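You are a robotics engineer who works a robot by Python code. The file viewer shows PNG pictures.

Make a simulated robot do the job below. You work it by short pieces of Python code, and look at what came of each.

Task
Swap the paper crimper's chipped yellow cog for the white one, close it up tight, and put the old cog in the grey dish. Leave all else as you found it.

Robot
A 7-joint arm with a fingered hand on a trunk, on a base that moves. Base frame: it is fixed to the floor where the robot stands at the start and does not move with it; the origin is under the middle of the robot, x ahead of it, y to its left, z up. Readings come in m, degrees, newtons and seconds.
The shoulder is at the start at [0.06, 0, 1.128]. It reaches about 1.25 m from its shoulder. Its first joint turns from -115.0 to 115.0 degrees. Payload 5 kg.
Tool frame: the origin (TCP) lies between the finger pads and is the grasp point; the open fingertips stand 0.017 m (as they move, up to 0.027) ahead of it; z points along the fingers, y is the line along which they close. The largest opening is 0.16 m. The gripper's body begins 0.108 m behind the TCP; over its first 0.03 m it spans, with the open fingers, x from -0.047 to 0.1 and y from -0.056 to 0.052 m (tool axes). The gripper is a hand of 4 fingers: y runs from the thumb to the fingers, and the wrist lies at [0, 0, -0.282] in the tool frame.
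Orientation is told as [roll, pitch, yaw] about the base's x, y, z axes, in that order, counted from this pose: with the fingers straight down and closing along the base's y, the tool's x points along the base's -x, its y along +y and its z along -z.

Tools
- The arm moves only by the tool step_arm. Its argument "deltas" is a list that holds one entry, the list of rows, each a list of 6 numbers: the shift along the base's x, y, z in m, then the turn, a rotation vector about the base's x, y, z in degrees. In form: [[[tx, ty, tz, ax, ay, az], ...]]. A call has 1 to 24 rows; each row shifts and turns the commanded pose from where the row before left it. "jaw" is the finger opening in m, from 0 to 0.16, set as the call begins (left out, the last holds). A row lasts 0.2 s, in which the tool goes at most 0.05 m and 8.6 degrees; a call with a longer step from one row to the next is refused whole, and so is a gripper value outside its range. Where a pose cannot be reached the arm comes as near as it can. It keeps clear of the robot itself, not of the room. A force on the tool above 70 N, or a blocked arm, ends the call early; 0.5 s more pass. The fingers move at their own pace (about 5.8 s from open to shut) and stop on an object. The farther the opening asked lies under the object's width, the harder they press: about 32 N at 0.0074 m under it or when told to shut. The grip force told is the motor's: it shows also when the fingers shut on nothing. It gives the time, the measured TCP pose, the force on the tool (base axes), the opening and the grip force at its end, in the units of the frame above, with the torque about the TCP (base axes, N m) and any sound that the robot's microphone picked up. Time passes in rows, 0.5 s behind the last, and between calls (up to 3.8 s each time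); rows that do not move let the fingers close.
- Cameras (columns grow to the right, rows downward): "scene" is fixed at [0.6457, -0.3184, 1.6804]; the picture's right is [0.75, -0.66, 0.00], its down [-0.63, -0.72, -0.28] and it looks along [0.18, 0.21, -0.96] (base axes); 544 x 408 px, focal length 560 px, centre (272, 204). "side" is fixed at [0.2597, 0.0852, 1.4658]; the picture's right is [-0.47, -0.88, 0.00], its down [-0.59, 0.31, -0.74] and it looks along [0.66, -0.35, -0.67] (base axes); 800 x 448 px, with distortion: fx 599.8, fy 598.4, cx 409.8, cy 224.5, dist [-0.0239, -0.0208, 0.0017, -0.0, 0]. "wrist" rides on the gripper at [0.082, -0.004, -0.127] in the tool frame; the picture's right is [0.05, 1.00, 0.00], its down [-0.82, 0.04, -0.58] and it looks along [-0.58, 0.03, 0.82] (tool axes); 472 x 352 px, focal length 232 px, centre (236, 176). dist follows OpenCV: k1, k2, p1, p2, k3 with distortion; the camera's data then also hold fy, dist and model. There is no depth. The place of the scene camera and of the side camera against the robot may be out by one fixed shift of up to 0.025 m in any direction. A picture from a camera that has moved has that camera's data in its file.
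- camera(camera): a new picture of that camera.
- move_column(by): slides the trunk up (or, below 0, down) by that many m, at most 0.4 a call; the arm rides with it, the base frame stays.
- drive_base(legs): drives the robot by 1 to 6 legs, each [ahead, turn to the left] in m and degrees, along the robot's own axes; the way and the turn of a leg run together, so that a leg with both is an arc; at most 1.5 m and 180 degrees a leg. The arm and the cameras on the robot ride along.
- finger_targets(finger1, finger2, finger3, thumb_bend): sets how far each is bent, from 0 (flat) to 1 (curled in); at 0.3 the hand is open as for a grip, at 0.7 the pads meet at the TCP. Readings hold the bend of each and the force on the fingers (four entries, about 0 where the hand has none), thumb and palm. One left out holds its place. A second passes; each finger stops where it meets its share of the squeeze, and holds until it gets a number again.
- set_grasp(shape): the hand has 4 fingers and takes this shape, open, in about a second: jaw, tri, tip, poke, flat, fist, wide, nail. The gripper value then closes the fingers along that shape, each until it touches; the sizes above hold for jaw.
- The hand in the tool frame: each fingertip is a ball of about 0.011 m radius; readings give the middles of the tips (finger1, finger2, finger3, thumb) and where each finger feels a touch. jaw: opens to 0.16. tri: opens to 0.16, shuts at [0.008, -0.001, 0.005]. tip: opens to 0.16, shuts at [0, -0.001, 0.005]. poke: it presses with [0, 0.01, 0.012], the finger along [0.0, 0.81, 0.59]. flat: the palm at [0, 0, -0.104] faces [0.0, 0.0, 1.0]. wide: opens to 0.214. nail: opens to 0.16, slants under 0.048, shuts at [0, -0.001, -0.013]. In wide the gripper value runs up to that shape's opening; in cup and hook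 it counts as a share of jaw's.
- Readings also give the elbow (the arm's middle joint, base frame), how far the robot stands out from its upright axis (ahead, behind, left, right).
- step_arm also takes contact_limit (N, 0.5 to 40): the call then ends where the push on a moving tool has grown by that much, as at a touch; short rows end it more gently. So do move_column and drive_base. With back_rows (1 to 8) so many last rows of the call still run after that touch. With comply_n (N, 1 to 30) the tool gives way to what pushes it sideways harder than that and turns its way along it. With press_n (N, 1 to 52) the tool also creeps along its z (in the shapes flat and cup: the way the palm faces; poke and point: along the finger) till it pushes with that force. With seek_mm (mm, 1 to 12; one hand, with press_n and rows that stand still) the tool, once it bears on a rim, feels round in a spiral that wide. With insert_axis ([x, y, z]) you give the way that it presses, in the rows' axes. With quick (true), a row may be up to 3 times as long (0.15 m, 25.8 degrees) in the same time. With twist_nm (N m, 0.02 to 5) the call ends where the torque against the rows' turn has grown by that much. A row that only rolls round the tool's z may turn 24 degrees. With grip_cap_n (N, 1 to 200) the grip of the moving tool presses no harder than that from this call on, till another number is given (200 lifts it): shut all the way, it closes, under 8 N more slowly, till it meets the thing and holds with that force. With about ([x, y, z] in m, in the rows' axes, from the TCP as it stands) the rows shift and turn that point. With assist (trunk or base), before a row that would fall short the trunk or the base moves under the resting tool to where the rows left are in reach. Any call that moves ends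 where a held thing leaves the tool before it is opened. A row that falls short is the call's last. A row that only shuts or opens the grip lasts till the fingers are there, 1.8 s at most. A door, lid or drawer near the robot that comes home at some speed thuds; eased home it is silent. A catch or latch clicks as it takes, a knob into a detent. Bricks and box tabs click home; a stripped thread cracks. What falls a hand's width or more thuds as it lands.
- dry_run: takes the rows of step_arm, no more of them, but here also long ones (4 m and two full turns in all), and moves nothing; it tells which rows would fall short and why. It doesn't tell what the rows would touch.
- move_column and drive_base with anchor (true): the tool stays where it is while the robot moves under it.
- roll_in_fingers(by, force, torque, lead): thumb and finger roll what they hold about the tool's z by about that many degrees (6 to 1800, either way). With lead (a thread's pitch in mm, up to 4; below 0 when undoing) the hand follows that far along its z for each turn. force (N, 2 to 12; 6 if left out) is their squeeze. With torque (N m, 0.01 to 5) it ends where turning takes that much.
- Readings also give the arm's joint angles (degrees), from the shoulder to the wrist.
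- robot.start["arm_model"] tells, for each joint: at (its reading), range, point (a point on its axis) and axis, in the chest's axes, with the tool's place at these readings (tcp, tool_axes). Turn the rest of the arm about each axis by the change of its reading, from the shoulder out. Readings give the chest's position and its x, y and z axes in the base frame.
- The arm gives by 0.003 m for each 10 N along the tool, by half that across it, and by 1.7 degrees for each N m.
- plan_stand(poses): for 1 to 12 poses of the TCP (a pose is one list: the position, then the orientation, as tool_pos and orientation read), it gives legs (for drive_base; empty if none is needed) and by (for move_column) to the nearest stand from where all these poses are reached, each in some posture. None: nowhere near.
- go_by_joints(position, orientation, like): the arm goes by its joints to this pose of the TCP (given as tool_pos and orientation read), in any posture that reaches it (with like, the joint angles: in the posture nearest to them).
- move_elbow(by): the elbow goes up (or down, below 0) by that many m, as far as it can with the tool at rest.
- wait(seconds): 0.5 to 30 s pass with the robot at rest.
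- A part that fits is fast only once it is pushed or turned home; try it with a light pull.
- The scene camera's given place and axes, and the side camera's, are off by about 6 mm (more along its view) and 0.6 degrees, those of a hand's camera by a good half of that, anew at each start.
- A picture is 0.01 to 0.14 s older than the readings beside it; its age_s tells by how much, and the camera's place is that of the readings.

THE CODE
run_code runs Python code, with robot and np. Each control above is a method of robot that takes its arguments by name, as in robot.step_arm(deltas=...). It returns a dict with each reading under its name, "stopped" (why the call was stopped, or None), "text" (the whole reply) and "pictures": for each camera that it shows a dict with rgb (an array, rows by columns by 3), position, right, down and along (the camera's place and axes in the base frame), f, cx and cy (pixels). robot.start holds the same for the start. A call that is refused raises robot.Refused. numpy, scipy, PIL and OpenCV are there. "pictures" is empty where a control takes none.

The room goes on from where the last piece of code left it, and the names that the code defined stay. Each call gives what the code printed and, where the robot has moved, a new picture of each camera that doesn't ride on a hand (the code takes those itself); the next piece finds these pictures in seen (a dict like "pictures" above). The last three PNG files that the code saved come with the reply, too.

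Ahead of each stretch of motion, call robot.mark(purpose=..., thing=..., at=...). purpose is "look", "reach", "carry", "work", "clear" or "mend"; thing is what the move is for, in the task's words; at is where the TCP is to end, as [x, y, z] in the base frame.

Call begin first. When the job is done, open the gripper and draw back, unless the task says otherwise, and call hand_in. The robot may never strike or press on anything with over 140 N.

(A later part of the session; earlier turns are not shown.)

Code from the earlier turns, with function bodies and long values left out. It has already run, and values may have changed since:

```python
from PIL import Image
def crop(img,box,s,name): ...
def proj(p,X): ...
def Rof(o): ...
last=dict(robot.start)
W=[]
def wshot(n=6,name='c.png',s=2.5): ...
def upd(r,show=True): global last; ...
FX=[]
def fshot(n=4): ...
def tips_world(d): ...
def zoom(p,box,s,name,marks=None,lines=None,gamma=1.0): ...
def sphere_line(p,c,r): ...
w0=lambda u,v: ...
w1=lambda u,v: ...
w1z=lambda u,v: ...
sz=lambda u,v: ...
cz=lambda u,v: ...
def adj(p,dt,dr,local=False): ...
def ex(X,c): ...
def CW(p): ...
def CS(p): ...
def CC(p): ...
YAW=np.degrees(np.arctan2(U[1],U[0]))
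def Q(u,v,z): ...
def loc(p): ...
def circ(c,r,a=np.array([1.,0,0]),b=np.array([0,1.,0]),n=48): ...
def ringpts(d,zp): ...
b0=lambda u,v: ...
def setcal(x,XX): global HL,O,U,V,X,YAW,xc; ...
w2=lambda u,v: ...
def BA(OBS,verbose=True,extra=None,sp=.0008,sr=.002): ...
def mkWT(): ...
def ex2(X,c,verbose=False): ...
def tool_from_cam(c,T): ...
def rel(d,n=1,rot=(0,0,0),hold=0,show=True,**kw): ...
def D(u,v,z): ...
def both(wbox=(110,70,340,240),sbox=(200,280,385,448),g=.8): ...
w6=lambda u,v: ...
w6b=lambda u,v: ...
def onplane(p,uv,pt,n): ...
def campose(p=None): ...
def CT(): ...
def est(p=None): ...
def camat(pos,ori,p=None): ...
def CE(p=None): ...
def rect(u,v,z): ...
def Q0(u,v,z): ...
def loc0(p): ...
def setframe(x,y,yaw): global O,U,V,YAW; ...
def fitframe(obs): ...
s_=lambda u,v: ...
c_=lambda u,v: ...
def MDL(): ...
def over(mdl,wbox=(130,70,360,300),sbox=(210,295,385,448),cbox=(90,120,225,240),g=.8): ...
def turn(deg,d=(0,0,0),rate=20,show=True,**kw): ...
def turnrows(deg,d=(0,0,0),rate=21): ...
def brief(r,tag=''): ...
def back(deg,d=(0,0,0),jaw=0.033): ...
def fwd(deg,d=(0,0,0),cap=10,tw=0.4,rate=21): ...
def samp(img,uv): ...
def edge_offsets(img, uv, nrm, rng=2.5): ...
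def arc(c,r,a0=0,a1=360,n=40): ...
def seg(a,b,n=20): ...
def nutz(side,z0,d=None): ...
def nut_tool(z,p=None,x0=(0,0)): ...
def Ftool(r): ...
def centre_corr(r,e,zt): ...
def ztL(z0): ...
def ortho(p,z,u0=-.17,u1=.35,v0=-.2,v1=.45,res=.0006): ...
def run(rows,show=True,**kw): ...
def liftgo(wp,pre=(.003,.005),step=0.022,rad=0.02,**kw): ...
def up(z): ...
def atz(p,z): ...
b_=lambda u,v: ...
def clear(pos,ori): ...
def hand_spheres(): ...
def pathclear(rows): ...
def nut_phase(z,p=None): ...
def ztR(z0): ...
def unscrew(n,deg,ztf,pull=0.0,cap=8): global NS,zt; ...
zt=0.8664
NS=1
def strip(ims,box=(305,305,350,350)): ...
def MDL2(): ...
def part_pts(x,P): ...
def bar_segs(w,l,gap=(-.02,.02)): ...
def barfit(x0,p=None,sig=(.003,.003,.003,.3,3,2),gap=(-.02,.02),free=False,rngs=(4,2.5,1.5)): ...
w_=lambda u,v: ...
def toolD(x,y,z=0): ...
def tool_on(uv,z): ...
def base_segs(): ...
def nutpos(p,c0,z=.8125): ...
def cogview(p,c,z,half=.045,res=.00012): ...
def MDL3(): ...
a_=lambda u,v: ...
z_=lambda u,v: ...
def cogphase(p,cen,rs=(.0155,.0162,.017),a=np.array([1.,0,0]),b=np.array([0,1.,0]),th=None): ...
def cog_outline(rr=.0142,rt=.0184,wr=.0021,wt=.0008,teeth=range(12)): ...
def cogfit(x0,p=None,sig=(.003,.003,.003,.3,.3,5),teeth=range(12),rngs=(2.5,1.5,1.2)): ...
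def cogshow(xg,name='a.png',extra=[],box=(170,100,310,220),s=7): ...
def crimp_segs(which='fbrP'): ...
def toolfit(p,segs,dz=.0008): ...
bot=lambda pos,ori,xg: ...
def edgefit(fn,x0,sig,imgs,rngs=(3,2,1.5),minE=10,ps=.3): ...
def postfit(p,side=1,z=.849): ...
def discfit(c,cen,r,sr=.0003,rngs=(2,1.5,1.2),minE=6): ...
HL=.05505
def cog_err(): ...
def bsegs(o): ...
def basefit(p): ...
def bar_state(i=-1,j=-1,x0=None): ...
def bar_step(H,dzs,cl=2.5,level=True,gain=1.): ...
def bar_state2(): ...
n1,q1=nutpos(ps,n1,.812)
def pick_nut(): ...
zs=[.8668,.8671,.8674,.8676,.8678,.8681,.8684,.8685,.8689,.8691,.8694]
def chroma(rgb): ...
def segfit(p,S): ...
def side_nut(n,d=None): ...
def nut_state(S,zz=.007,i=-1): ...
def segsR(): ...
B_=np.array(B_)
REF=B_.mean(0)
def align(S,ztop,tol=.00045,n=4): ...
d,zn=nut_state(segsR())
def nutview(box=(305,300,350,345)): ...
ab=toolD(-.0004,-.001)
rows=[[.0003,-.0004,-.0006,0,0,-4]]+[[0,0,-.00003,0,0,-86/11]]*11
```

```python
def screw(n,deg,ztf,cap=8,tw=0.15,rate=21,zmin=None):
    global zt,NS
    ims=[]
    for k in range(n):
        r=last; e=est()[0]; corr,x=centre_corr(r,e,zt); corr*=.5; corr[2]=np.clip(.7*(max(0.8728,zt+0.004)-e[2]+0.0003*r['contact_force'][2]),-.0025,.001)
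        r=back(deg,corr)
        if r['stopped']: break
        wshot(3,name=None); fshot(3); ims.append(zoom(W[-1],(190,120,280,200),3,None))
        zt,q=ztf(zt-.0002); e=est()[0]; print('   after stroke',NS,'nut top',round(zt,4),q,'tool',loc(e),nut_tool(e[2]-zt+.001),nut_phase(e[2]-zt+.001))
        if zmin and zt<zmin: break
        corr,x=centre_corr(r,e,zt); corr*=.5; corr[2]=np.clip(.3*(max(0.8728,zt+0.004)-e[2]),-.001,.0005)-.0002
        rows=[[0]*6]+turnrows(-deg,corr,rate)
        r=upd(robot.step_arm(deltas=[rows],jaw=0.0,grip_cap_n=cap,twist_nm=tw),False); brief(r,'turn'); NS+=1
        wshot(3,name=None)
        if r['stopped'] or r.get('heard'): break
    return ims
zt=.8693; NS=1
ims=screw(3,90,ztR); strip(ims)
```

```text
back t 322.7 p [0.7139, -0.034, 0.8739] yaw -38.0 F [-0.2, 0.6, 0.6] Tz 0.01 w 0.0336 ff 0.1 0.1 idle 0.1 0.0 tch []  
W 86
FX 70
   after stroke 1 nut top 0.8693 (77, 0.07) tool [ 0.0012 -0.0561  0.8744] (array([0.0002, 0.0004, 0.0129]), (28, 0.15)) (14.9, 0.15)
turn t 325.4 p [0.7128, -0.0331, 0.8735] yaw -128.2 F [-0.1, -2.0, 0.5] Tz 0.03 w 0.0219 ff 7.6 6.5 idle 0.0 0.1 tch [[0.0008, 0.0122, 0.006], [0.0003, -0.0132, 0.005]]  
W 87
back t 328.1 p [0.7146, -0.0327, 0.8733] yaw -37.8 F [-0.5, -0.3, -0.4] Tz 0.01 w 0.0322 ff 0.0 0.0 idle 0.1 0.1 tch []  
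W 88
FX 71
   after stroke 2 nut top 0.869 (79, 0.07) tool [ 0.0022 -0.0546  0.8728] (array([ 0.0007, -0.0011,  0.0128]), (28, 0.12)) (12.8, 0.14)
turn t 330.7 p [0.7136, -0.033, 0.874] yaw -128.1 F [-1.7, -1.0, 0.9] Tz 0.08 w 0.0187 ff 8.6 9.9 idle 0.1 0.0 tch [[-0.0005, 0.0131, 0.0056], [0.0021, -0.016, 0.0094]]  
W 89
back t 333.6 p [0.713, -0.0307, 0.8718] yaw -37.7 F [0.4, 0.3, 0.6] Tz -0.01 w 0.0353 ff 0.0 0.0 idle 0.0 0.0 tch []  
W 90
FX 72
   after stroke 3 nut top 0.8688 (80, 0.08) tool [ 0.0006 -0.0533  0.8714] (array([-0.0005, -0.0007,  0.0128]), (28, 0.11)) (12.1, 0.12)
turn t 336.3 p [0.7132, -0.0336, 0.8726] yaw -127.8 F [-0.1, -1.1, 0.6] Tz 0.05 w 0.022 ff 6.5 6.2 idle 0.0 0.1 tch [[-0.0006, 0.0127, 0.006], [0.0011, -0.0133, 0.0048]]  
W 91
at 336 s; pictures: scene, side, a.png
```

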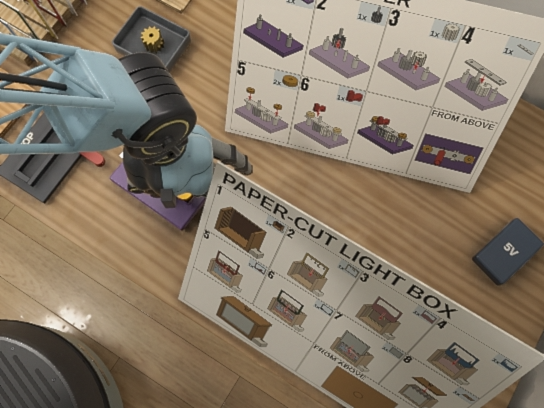

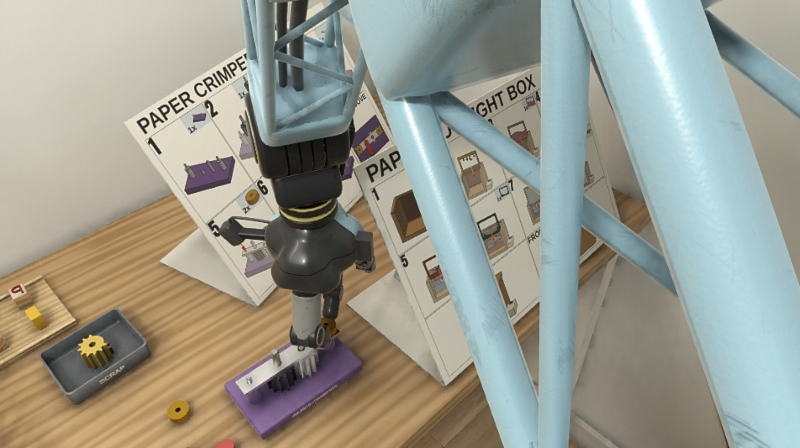

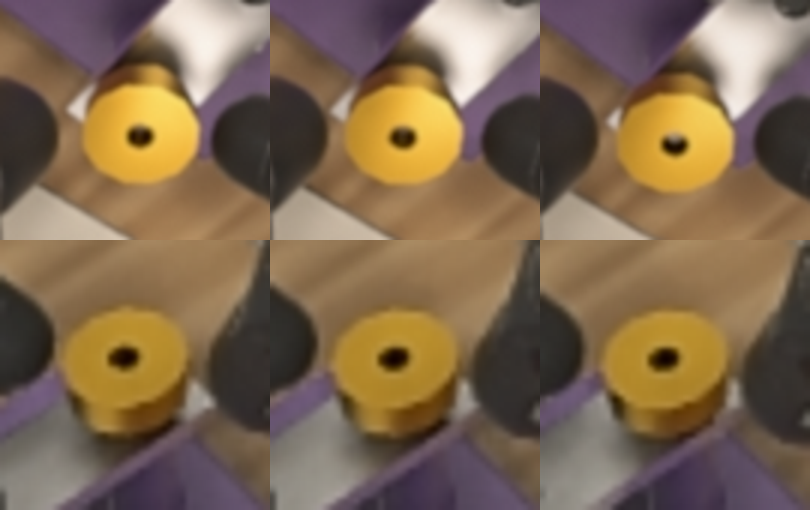

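```python
ims=screw(7,90,ztR); strip(ims[-6:])
```

```text
back t 339.0 p [0.7137, -0.0336, 0.8739] yaw -37.5 F [0.5, 0.7, 0.4] Tz 0.0 w 0.0325 ff 0.0 0.1 idle 0.0 0.0 tch []  
W 92
FX 73
   after stroke 4 nut top 0.8686 (80, 0.09) tool [ 0.0006 -0.0551  0.8738] (array([-0.    ,  0.0001,  0.0128]), (28, 0.13)) (11.6, 0.13)
turn t 341.8 p [0.7131, -0.0326, 0.8725] yaw -128.0 F [0.5, -1.0, 0.5] Tz 0.04 w 0.0212 ff 7.3 7.2 idle 0.0 0.0 tch [[-0.001, 0.0139, 0.0065], [0.0011, -0.0111, 0.0055]]  
W 93
back t 344.5 p [0.7148, -0.0318, 0.8738] yaw -37.9 F [0.2, -0.7, 0.1] Tz -0.02 w 0.0318 ff 0.1 0.1 idle 0.0 0.0 tch []  
W 94
FX 74
   after stroke 5 nut top 0.8683 (80, 0.08) tool [ 0.0025 -0.0545  0.8741] (array([ 0.0003, -0.0015,  0.0129]), (28, 0.1)) (11.4, 0.15)
turn t 347.1 p [0.7133, -0.0336, 0.8738] yaw -128.4 F [-1.1, -1.5, -0.2] Tz 0.01 w 0.0198 ff 8.1 7.1 idle 0.0 0.0 tch [[-0.0004, 0.0124, 0.0058], [0.0015, -0.0132, 0.0058]]  
W 95
back t 349.8 p [0.7128, -0.0336, 0.8715] yaw -37.9 F [1.2, -0.6, 1.1] Tz 0.02 w 0.0325 ff 0.0 0.0 idle 0.1 0.0 tch []  
W 96
FX 75
   after stroke 6 nut top 0.868 (80, 0.09) tool [ 0.0012 -0.055   0.8715] (array([ 0.0003, -0.0003,  0.0128]), (28, 0.13)) (11.3, 0.12)
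turn t 352.5 p [0.7124, -0.0335, 0.8717] yaw -128.1 F [-1.9, 1.0, -2.7] Tz 0.08 w 0.0207 ff 6.6 8.6 idle 0.1 0.0 tch [[-0.0009, 0.0132, 0.0054], [0.0033, -0.0161, 0.0084]]  
W 97
back t 355.2 p [0.7134, -0.0328, 0.8744] yaw -38.0 F [0.2, 0.8, 0.2] Tz 0.0 w 0.0328 ff 0.0 0.0 idle 0.0 0.0 tch []  
W 98
FX 76
   after stroke 7 nut top 0.8678 (80, 0.08) tool [ 0.0007 -0.0549  0.8739] (array([-0.0007,  0.0001,  0.0129]), (28, 0.11)) (11.5, 0.13)
turn t 357.9 p [0.7145, -0.034, 0.873] yaw -128.4 F [-0.5, 0.6, 1.4] Tz 0.01 w 0.0211 ff 7.2 7.8 idle 0.0 0.0 tch [[-0.001, 0.0121, 0.0064], [0.0016, -0.0137, 0.006]]  
W 99
back t 360.5 p [0.7126, -0.0324, 0.8716] yaw -38.0 F [-0.1, 0.5, -0.6] Tz -0.01 w 0.0325 ff 0.1 0.0 idle 0.0 0.1 tch []  
W 100
FX 77
   after stroke 8 nut top 0.8675 (80, 0.06) tool [ 0.0008 -0.0541  0.8714] (array([-0.0001, -0.0009,  0.0128]), (28, 0.13)) (9.7, 0.14)
turn t 363.2 p [0.7127, -0.0344, 0.8719] yaw -128.0 F [-1.3, -0.2, 0.2] Tz 0.17 w 0.0209 ff 6.9 10.0 idle 0.0 0.0 tch [[-0.0008, 0.0123, 0.0068], [0.0042, -0.0191, 0.011]]  
W 101
back t 366.0 p [0.7138, -0.0331, 0.874] yaw -37.8 F [0.2, -0.3, -0.3] Tz -0.01 w 0.0347 ff 0.0 0.0 idle 0.0 0.0 tch []  
W 102
FX 78
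   after stroke 9 nut top 0.8673 (80, 0.07) tool [ 0.0013 -0.0558  0.8736] (array([ 0.0006, -0.001 ,  0.0129]), (28, 0.12)) (10.0, 0.14)
turn t 368.6 p [0.7132, -0.0345, 0.8725] yaw -128.1 F [-1.8, 0.3, 0.0] Tz 0.0 w 0.022 ff 5.8 6.7 idle 0.0 0.0 tch [[-0.0008, 0.0132, 0.0068], [0.0007, -0.0133, 0.0079]]  
W 103
back t 371.2 p [0.7132, -0.034, 0.8726] yaw -37.7 F [-0.5, 0.0, -0.4] Tz 0.01 w 0.0328 ff 0.0 0.0 idle 0.0 0.0 tch []  
W 104
FX 79
   after stroke 10 nut top 0.8671 (80, 0.07) tool [ 0.0006 -0.0555  0.8731] (array([ 0.0003, -0.001 ,  0.0128]), (28, 0.08)) (10.4, 0.11)
turn t 373.9 p [0.7128, -0.0332, 0.8726] yaw -128.2 F [0.0, -0.5, 3.0] Tz 0.02 w 0.0223 ff 7.5 7.7 idle 0.0 0.0 tch [[-0.0012, 0.013, 0.0075], [0.0011, -0.0136, 0.0072]]  
W 105
at 374 s; pictures: scene, side, a.png
```

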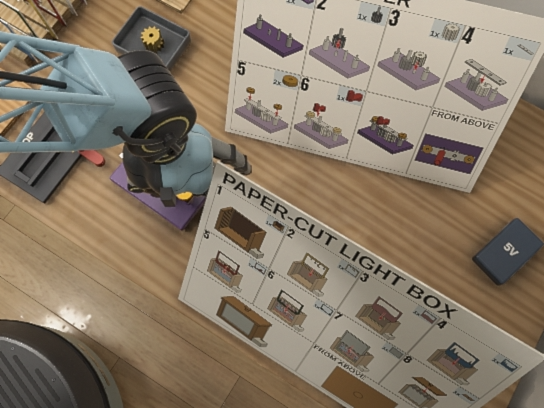

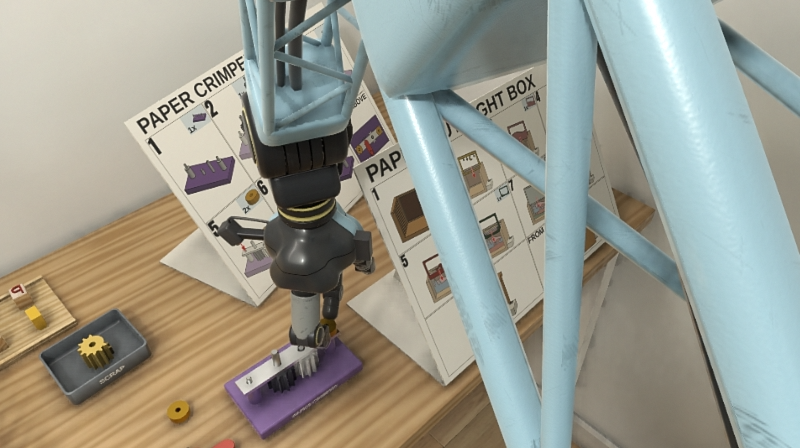

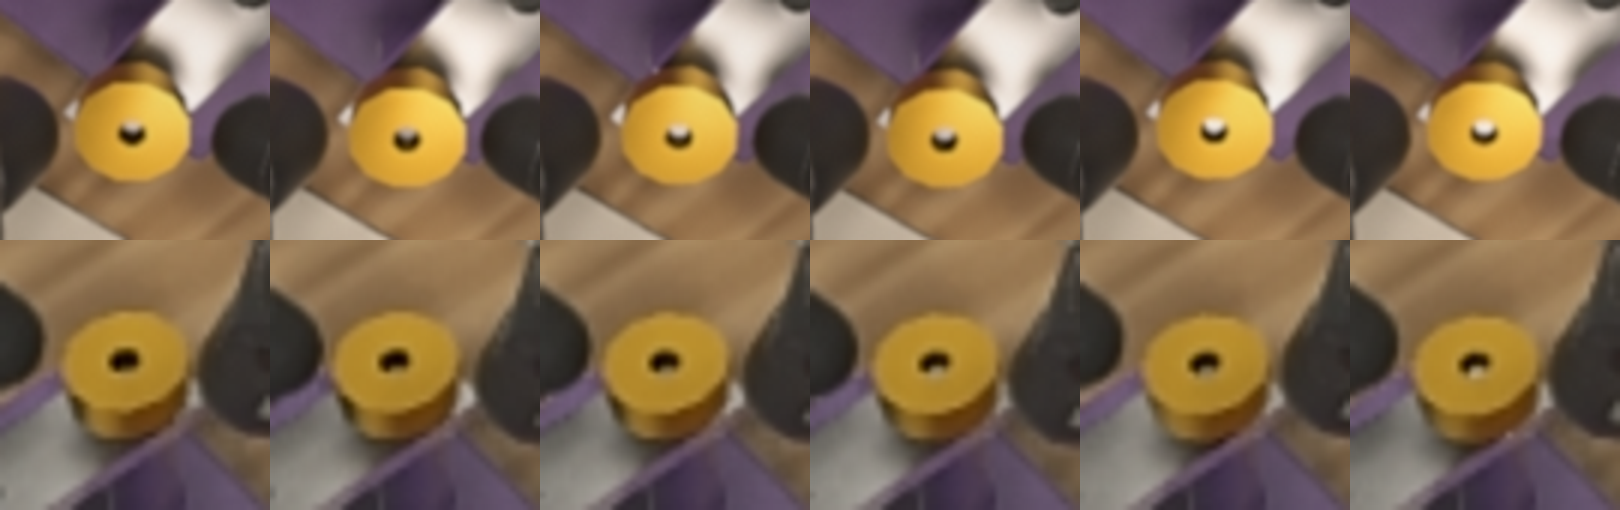

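```python
ims=screw(1,90,ztR,rate=15)
def tighten(ztf,deg=56,cap=12,tw=0.16,ztcp=0.8705,rate=5):
    global zt,NS
    r=last; e=est()[0]; corr,x=centre_corr(r,e,zt); corr*=.5; corr[2]=0
    y0=YAW-90+deg/2; a=y0-r['orientation'][2]
    rows=[[0]*6]+turnrows(a,corr,23); rows[-1][2]+=float(np.clip(ztcp-e[2]+0.0003*r['contact_force'][2],-.003,.001))
    r=upd(robot.step_arm(deltas=[rows],jaw=0.033),False); brief(r,'back')
    wshot(4,name=None); fshot(4); zt,q=ztf(zt-.0001); e=est(); ph=nut_phase(e[0][2]-zt+.001); print('   nut top',round(zt,5),'tool',loc(e[0]),nut_tool(e[0][2]-zt+.001),ph,'world phase',(e[1][2]-ph[0])%30)
    corr,x=centre_corr(r,e[0],zt); corr*=.7; corr[2]=np.clip(.5*(ztcp-e[0][2]),-.001,.001)
    n=int(np.ceil(deg/rate)); rows=[[*corr,0,0,0]]+[[0]*6]*4+[[0,0,0,0,0,-deg/n]]*n
    r=upd(robot.step_arm(deltas=[rows],jaw=0.0,grip_cap_n=cap,twist_nm=tw),False); brief(r,'turn')
    wshot(4,name=None); e=est(); ph=nut_phase(e[0][2]-zt+.001); print('   ',ph,'world phase',(e[1][2]-ph[0])%30)
    return r
if not last['stopped']: r=tighten(ztR)
```

```text
back t 376.5 p [0.7126, -0.0336, 0.873] yaw -37.7 F [0.3, 0.4, 0.5] Tz -0.03 w 0.0338 ff 0.0 0.0 idle 0.1 0.0 tch []  
W 106
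FX 80
   after stroke 11 nut top 0.8667 (80, 0.08) tool [ 0.0003 -0.0552  0.8731] (array([ 0.0002, -0.0003,  0.0128]), (28, 0.09)) (9.2, 0.14)
turn t 379.4 p [0.7132, -0.0335, 0.8753] yaw -128.4 F [-0.4, -0.8, -0.3] Tz 0.07 w 0.0222 ff 6.3 5.8 idle 0.0 0.1 tch [[-0.0014, 0.0132, 0.0082], [0.0006, -0.0134, 0.0079]]  
W 107
back t 381.9 p [0.714, -0.0318, 0.8704] yaw -47.5 F [-0.2, 0.4, -0.3] Tz -0.04 w 0.0335 ff 0.1 0.0 idle 0.0 0.0 tch []  
W 108
FX 81
   nut top 0.86651 tool [ 0.0015 -0.0539  0.87  ] (array([-0.0006, -0.0012,  0.0127]), (28, 0.13)) (0.5, 0.16) world phase 11.964626858733382
turn t 386.6 p [0.7133, -0.0334, 0.8702] yaw -103.7 F [0.8, 0.1, -0.1] Tz 0.07 w 0.0229 ff 9.7 9.9 idle 0.1 0.1 tch [[-0.0007, 0.0131, 0.0062], [0.0, -0.0131, 0.0058]]  
W 109
    (17.3, 0.12) world phase 29.02018203510994
at 387 s; pictures: scene, side
```

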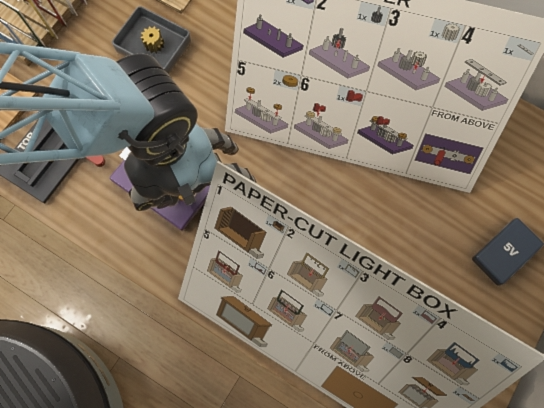

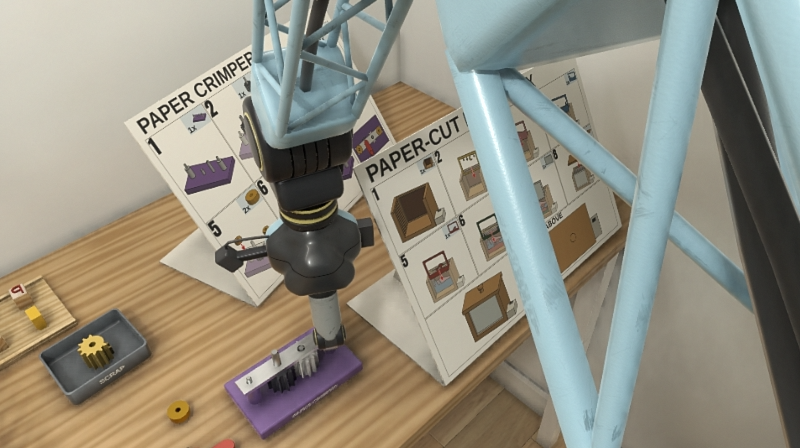

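```python
r=tighten(ztR,deg=26,cap=20,tw=0.22,ztcp=0.868,rate=3.3)
print(r['fingertips']); fshot(); over(MDL(),cbox=None)
```

```text
back t 388.9 p [0.7125, -0.0326, 0.868] yaw -63.5 F [-0.6, -0.2, 1.2] Tz -0.02 w 0.0333 ff 0.0 0.1 idle 0.0 0.0 tch []  
W 110
FX 82
   nut top 0.8665 tool [ 0.0005 -0.0551  0.8683] (array([ 0.0005, -0.0002,  0.0126]), (28, 0.2)) (27.6, 0.22) world phase 28.937023048596927
turn t 393.1 p [0.7123, -0.0322, 0.8676] yaw -89.2 F [-0.7, -0.8, -0.8] Tz 0.11 w 0.021 ff 17.5 18.1 idle 0.0 0.1 tch [[0.0001, 0.0131, 0.0059], [-0.0006, -0.0129, 0.0045]]  
W 111
    (15.6, 0.14) world phase 15.124193106674923
[[0.0299, 0.0947, 0.0051], [-0.0004, 0.0209, 0.0067], [-0.0303, 0.0953, 0.0046], [-0.0002, -0.0225, 0.0043]]
FX 83
at 393 s; pictures: scene, side, a.png, b.png
```

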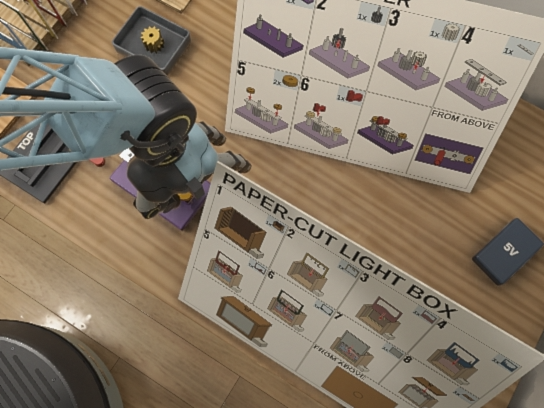

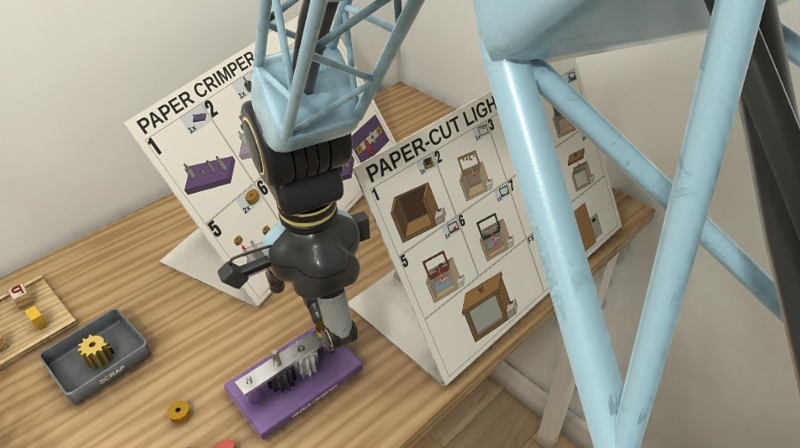

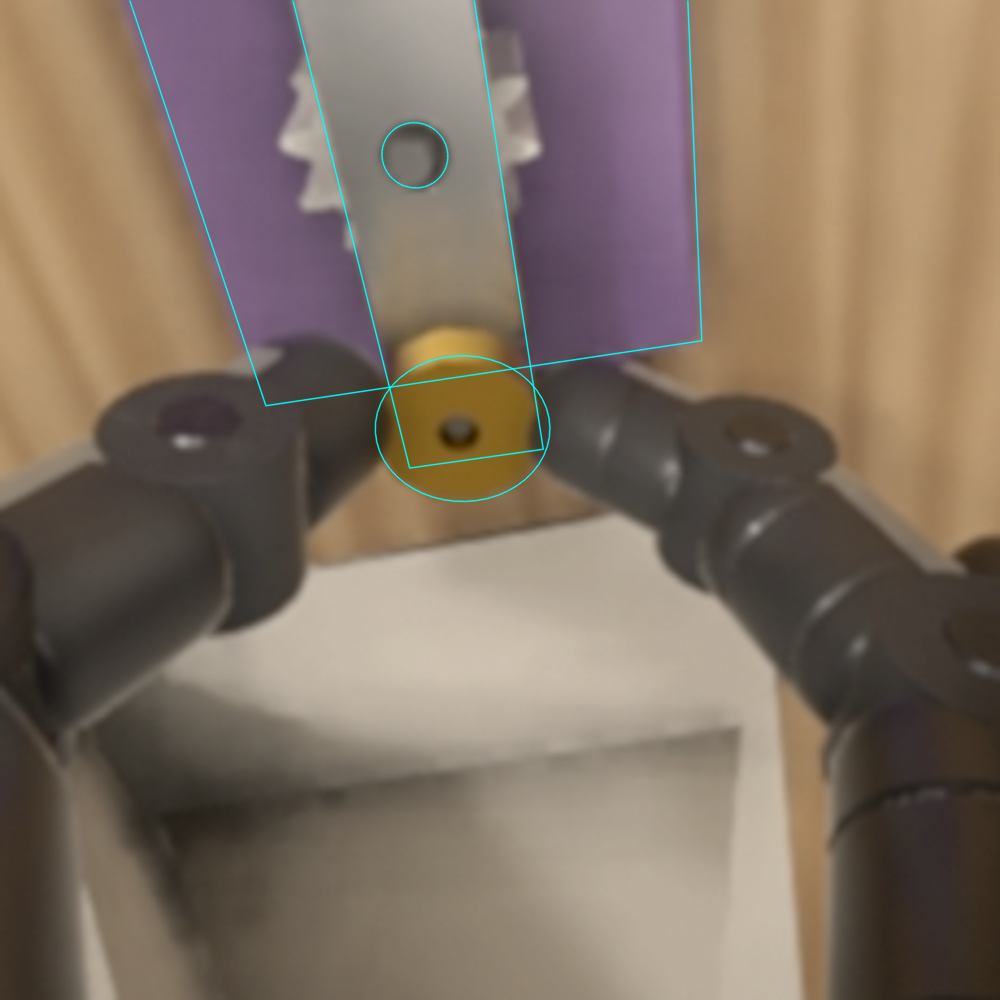

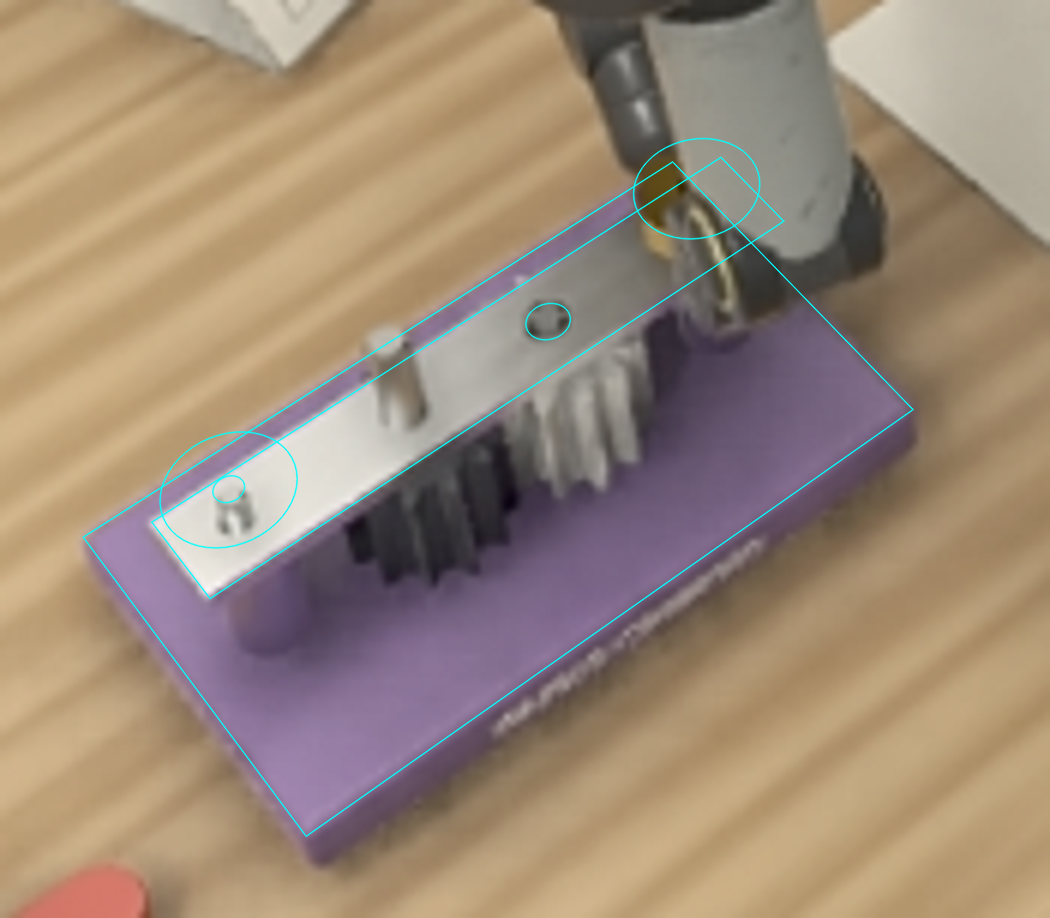

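```python
r=tighten(ztR,deg=32,cap=20,tw=0.22,ztcp=0.868,rate=3.2)
print(r['fingertips'],r['ft_torque']); fshot(); over(MDL(),cbox=None,wbox=None)
```

```text
back t 396.0 p [0.7138, -0.0323, 0.8683] yaw -60.6 F [0.0, -0.9, -0.3] Tz -0.03 w 0.0335 ff 0.1 0.0 idle 0.0 0.1 tch []  
W 112
FX 84
   nut top 0.86641 tool [ 0.0011 -0.0551  0.8678] (array([-0.0001,  0.0004,  0.0127]), (27, 0.18)) (16.5, 0.07) world phase 12.909995355986808
turn t 401.0 p [0.7143, -0.032, 0.8682] yaw -81.5 F [-1.6, 0.1, -0.1] Tz 0.18 w 0.0213 ff 17.9 19.4 idle 0.0 0.0 tch [[-0.0017, 0.013, 0.0064], [0.0016, -0.0135, 0.0045]]  stopped in row 13: the torque grew by the amount asked; the commanded pose is now the measured one
W 113
    (8.6, 0.11) world phase 29.964538236882433
[[0.0296, 0.0948, 0.0043], [0.0, 0.0201, 0.0064], [-0.0299, 0.0953, 0.0056], [-0.0001, -0.0223, 0.0036]] [-0.02, -0.03, 0.18]
FX 85
at 401 s; pictures: scene, side, b.png
```

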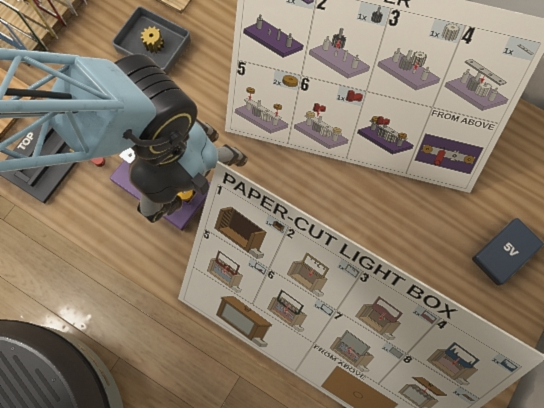

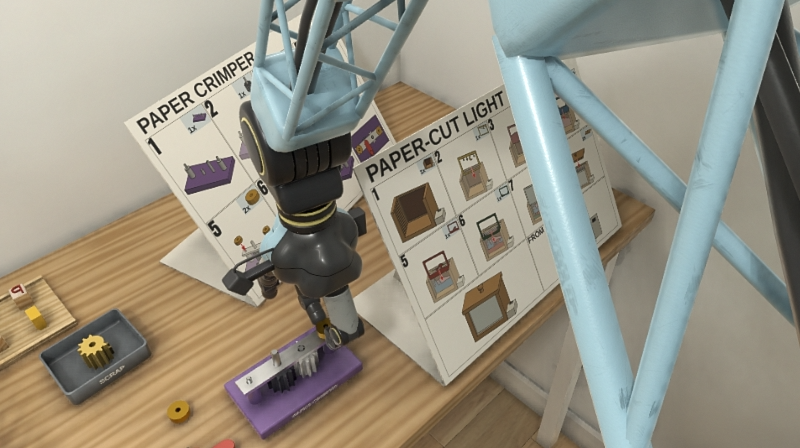

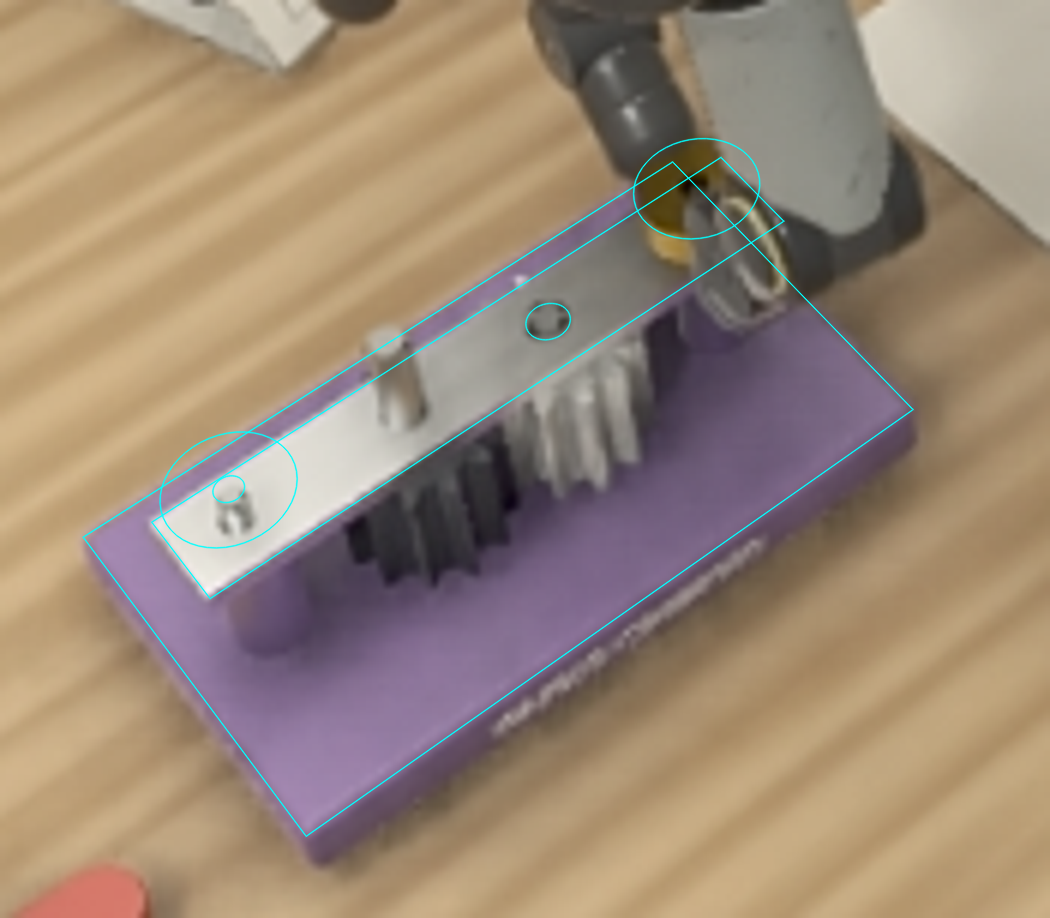

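```python
import inspect
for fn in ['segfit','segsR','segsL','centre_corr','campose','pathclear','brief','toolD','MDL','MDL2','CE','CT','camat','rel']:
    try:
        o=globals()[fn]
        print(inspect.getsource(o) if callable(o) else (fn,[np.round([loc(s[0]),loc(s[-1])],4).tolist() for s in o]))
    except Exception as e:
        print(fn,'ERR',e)
print(REF, n1, loc0(n1), len(W), len(FX))
```

```text
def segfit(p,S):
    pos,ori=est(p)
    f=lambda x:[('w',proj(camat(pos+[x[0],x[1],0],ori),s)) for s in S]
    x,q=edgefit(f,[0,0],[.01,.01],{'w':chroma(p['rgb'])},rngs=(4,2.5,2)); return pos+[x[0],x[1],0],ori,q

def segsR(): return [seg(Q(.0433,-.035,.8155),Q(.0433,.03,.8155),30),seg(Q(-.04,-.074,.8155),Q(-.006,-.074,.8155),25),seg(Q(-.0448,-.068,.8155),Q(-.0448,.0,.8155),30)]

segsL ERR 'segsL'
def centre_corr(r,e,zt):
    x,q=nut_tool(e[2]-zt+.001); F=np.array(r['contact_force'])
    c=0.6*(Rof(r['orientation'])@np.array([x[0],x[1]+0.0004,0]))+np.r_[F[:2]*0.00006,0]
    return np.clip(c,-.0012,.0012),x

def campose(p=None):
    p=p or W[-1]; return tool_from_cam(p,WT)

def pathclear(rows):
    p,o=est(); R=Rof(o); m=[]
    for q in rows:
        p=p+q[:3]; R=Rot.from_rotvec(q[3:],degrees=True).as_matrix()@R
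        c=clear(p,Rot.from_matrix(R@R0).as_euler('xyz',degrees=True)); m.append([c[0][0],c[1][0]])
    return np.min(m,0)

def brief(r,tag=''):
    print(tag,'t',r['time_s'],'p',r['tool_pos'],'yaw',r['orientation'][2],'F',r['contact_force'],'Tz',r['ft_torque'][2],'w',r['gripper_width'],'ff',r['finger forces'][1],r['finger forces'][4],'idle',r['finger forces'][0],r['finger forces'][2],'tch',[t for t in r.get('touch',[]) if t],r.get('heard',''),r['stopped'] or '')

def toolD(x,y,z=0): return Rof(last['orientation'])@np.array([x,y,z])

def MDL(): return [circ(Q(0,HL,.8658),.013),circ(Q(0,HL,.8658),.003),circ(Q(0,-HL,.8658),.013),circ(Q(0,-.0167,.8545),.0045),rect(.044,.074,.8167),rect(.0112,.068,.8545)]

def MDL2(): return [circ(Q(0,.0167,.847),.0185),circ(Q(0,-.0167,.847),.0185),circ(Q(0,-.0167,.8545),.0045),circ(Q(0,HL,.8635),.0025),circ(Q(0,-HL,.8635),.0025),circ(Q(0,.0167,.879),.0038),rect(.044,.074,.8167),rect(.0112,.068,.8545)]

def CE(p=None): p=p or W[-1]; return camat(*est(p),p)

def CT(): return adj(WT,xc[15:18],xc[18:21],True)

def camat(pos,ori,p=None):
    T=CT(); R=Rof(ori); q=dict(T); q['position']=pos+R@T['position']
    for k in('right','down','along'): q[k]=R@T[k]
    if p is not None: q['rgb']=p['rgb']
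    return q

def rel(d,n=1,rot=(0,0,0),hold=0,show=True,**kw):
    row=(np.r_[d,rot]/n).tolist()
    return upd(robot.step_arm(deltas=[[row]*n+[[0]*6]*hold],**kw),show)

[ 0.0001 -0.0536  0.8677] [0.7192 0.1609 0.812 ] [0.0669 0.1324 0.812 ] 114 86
at 401 s; pictures: none, as the robot has not moved
```

```python
def segsL(): return [seg(Q(.0433,.025,.8155),Q(.0433,.068,.8155),25),seg(Q(-.0448,.02,.8155),Q(-.0448,.068,.8155),25),seg(Q(-.04,.074,.8155),Q(.04,.074,.8155),30)]
p=W[20]; print(p['tool_pos'],p['ori'])
c=CE(p)
zoom(p,(0,0,472,352),2.5,'a.png',[proj(c,s) for s in segsL()+segsR()]+[proj(c,circ(Q(0,HL,.869),.0127))])
p=W[-1];c=CE(p)
zoom(p,(0,0,472,352),2.5,'b.png',[proj(c,s) for s in segsL()+segsR()]+[proj(c,circ(Q(0,HL,.8625),.0025))])
```

```text
[0.6876 0.0734 0.8744] [  0.   -0.2 -23.4]
at 401 s; pictures: a.png, b.png
```

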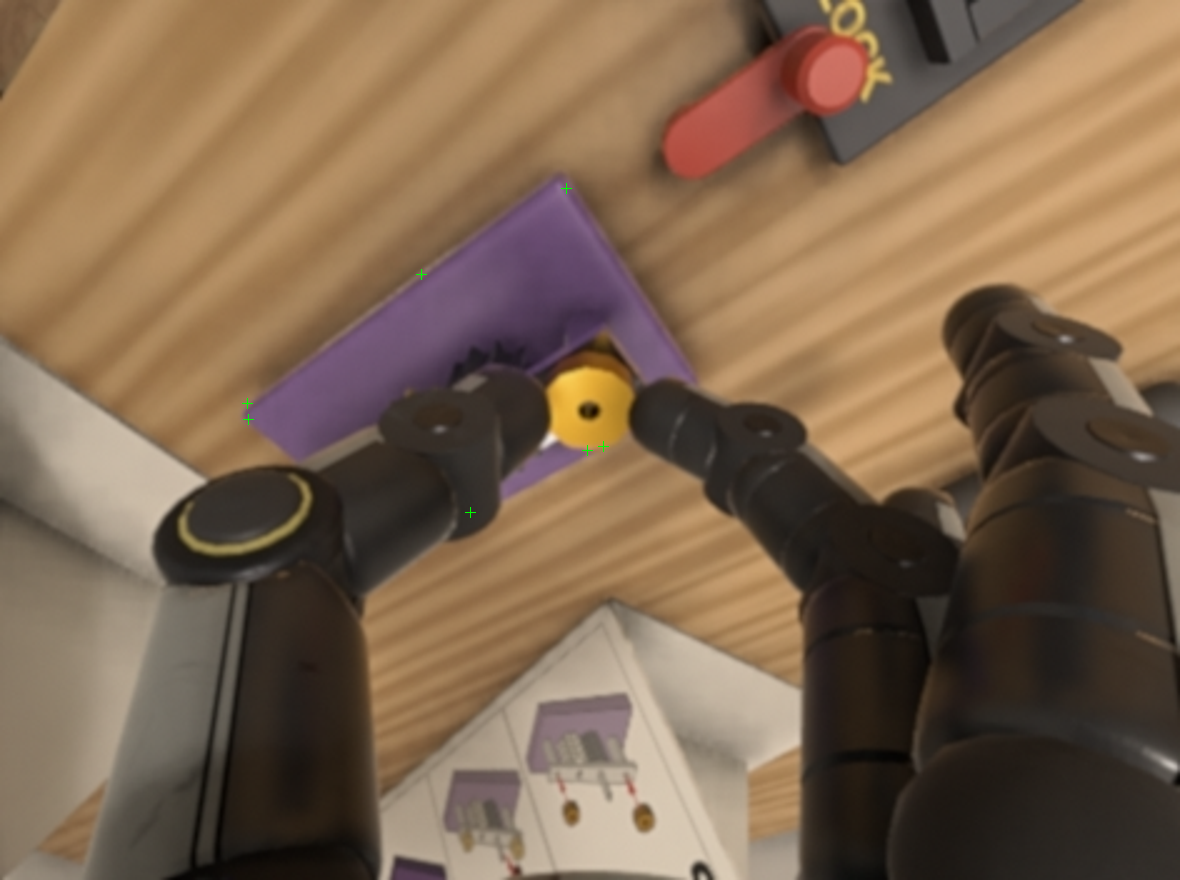

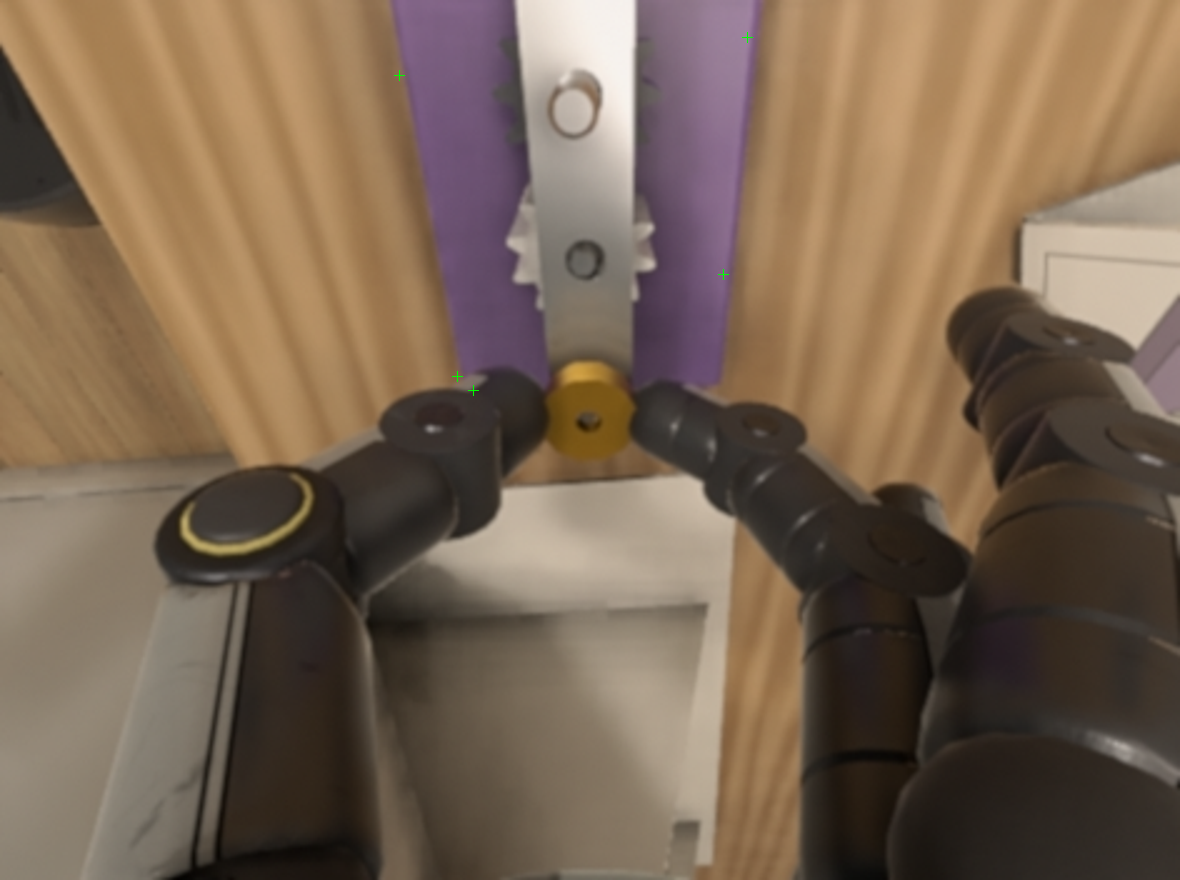

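```python
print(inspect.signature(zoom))
def segsL(): return [seg(Q(-.0448,-.065,.8155),Q(-.0448,.066,.8155),50),seg(Q(-.038,.074,.8155),Q(.03,.074,.8155),40)]
SL=segsL()
refs=[];refs_s=[]
for i,j,z in zip(range(15,23),range(11,19),[0.8676,0.8678,0.868,0.8685,0.8686,0.869,0.8693,0.8695]):
    pos,ori,q=segfit(W[i],SL); zz=pos[2]-z+.001; x,_=nut_tool(zz,W[i]); n=pos+Rof(ori)@np.r_[x[:2],zz]
    s=loc(side_nut(n-[0,0,0],FX[j])); s2=loc(side_nut(atz(n,z),FX[j]))
    print(i,W[i]['ori'],loc(n),round(zz,4),x,(pos-est(W[i])[0])[:2],s,s2,q); refs.append(loc(n)); refs_s.append(s)
print(np.mean(refs,0),np.std(refs,0),np.mean(refs_s,0))
p=W[20]; c=camat(*segfit(p,SL)[:2])
zoom(p,(80,50,320,230),5,'a.png',lines=[proj(c,s) for s in SL]+[proj(c,circ(Q(0,HL,.869),.0127))])
d=fshot(); crop(d['side']['rgb'],(0,0,800,448),1.5,'b.png'); crop(d['scene']['rgb'],(0,0,544,408),2,'c.png')
```

```text
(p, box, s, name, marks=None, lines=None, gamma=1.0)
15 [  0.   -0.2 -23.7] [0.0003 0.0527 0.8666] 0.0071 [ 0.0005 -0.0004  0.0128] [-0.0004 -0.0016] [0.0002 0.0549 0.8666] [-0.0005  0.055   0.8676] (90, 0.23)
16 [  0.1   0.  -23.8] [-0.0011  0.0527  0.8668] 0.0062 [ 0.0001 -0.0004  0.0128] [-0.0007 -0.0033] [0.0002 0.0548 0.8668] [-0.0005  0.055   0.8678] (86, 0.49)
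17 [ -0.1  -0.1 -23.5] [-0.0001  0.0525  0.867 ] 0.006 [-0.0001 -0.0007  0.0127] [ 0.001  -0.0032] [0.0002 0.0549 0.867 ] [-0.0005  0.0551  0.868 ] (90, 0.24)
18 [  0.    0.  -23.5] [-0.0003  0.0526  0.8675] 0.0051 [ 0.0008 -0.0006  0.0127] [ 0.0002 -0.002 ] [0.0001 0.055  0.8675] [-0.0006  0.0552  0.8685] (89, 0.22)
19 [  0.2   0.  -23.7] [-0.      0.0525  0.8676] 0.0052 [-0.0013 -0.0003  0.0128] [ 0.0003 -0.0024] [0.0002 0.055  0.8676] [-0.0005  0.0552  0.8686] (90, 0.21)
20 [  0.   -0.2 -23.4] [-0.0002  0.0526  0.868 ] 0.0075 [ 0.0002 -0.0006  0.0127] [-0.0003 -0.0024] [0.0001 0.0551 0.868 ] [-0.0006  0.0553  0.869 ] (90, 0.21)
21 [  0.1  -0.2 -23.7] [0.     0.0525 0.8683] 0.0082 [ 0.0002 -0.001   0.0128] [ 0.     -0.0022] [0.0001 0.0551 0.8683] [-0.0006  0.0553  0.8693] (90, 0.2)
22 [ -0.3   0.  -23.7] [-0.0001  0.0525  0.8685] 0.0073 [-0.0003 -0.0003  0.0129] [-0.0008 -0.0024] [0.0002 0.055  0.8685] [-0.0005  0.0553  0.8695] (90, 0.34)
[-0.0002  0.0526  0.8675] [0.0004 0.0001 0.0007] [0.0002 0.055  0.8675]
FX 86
at 401 s; pictures: a.png, b.png, c.png
```

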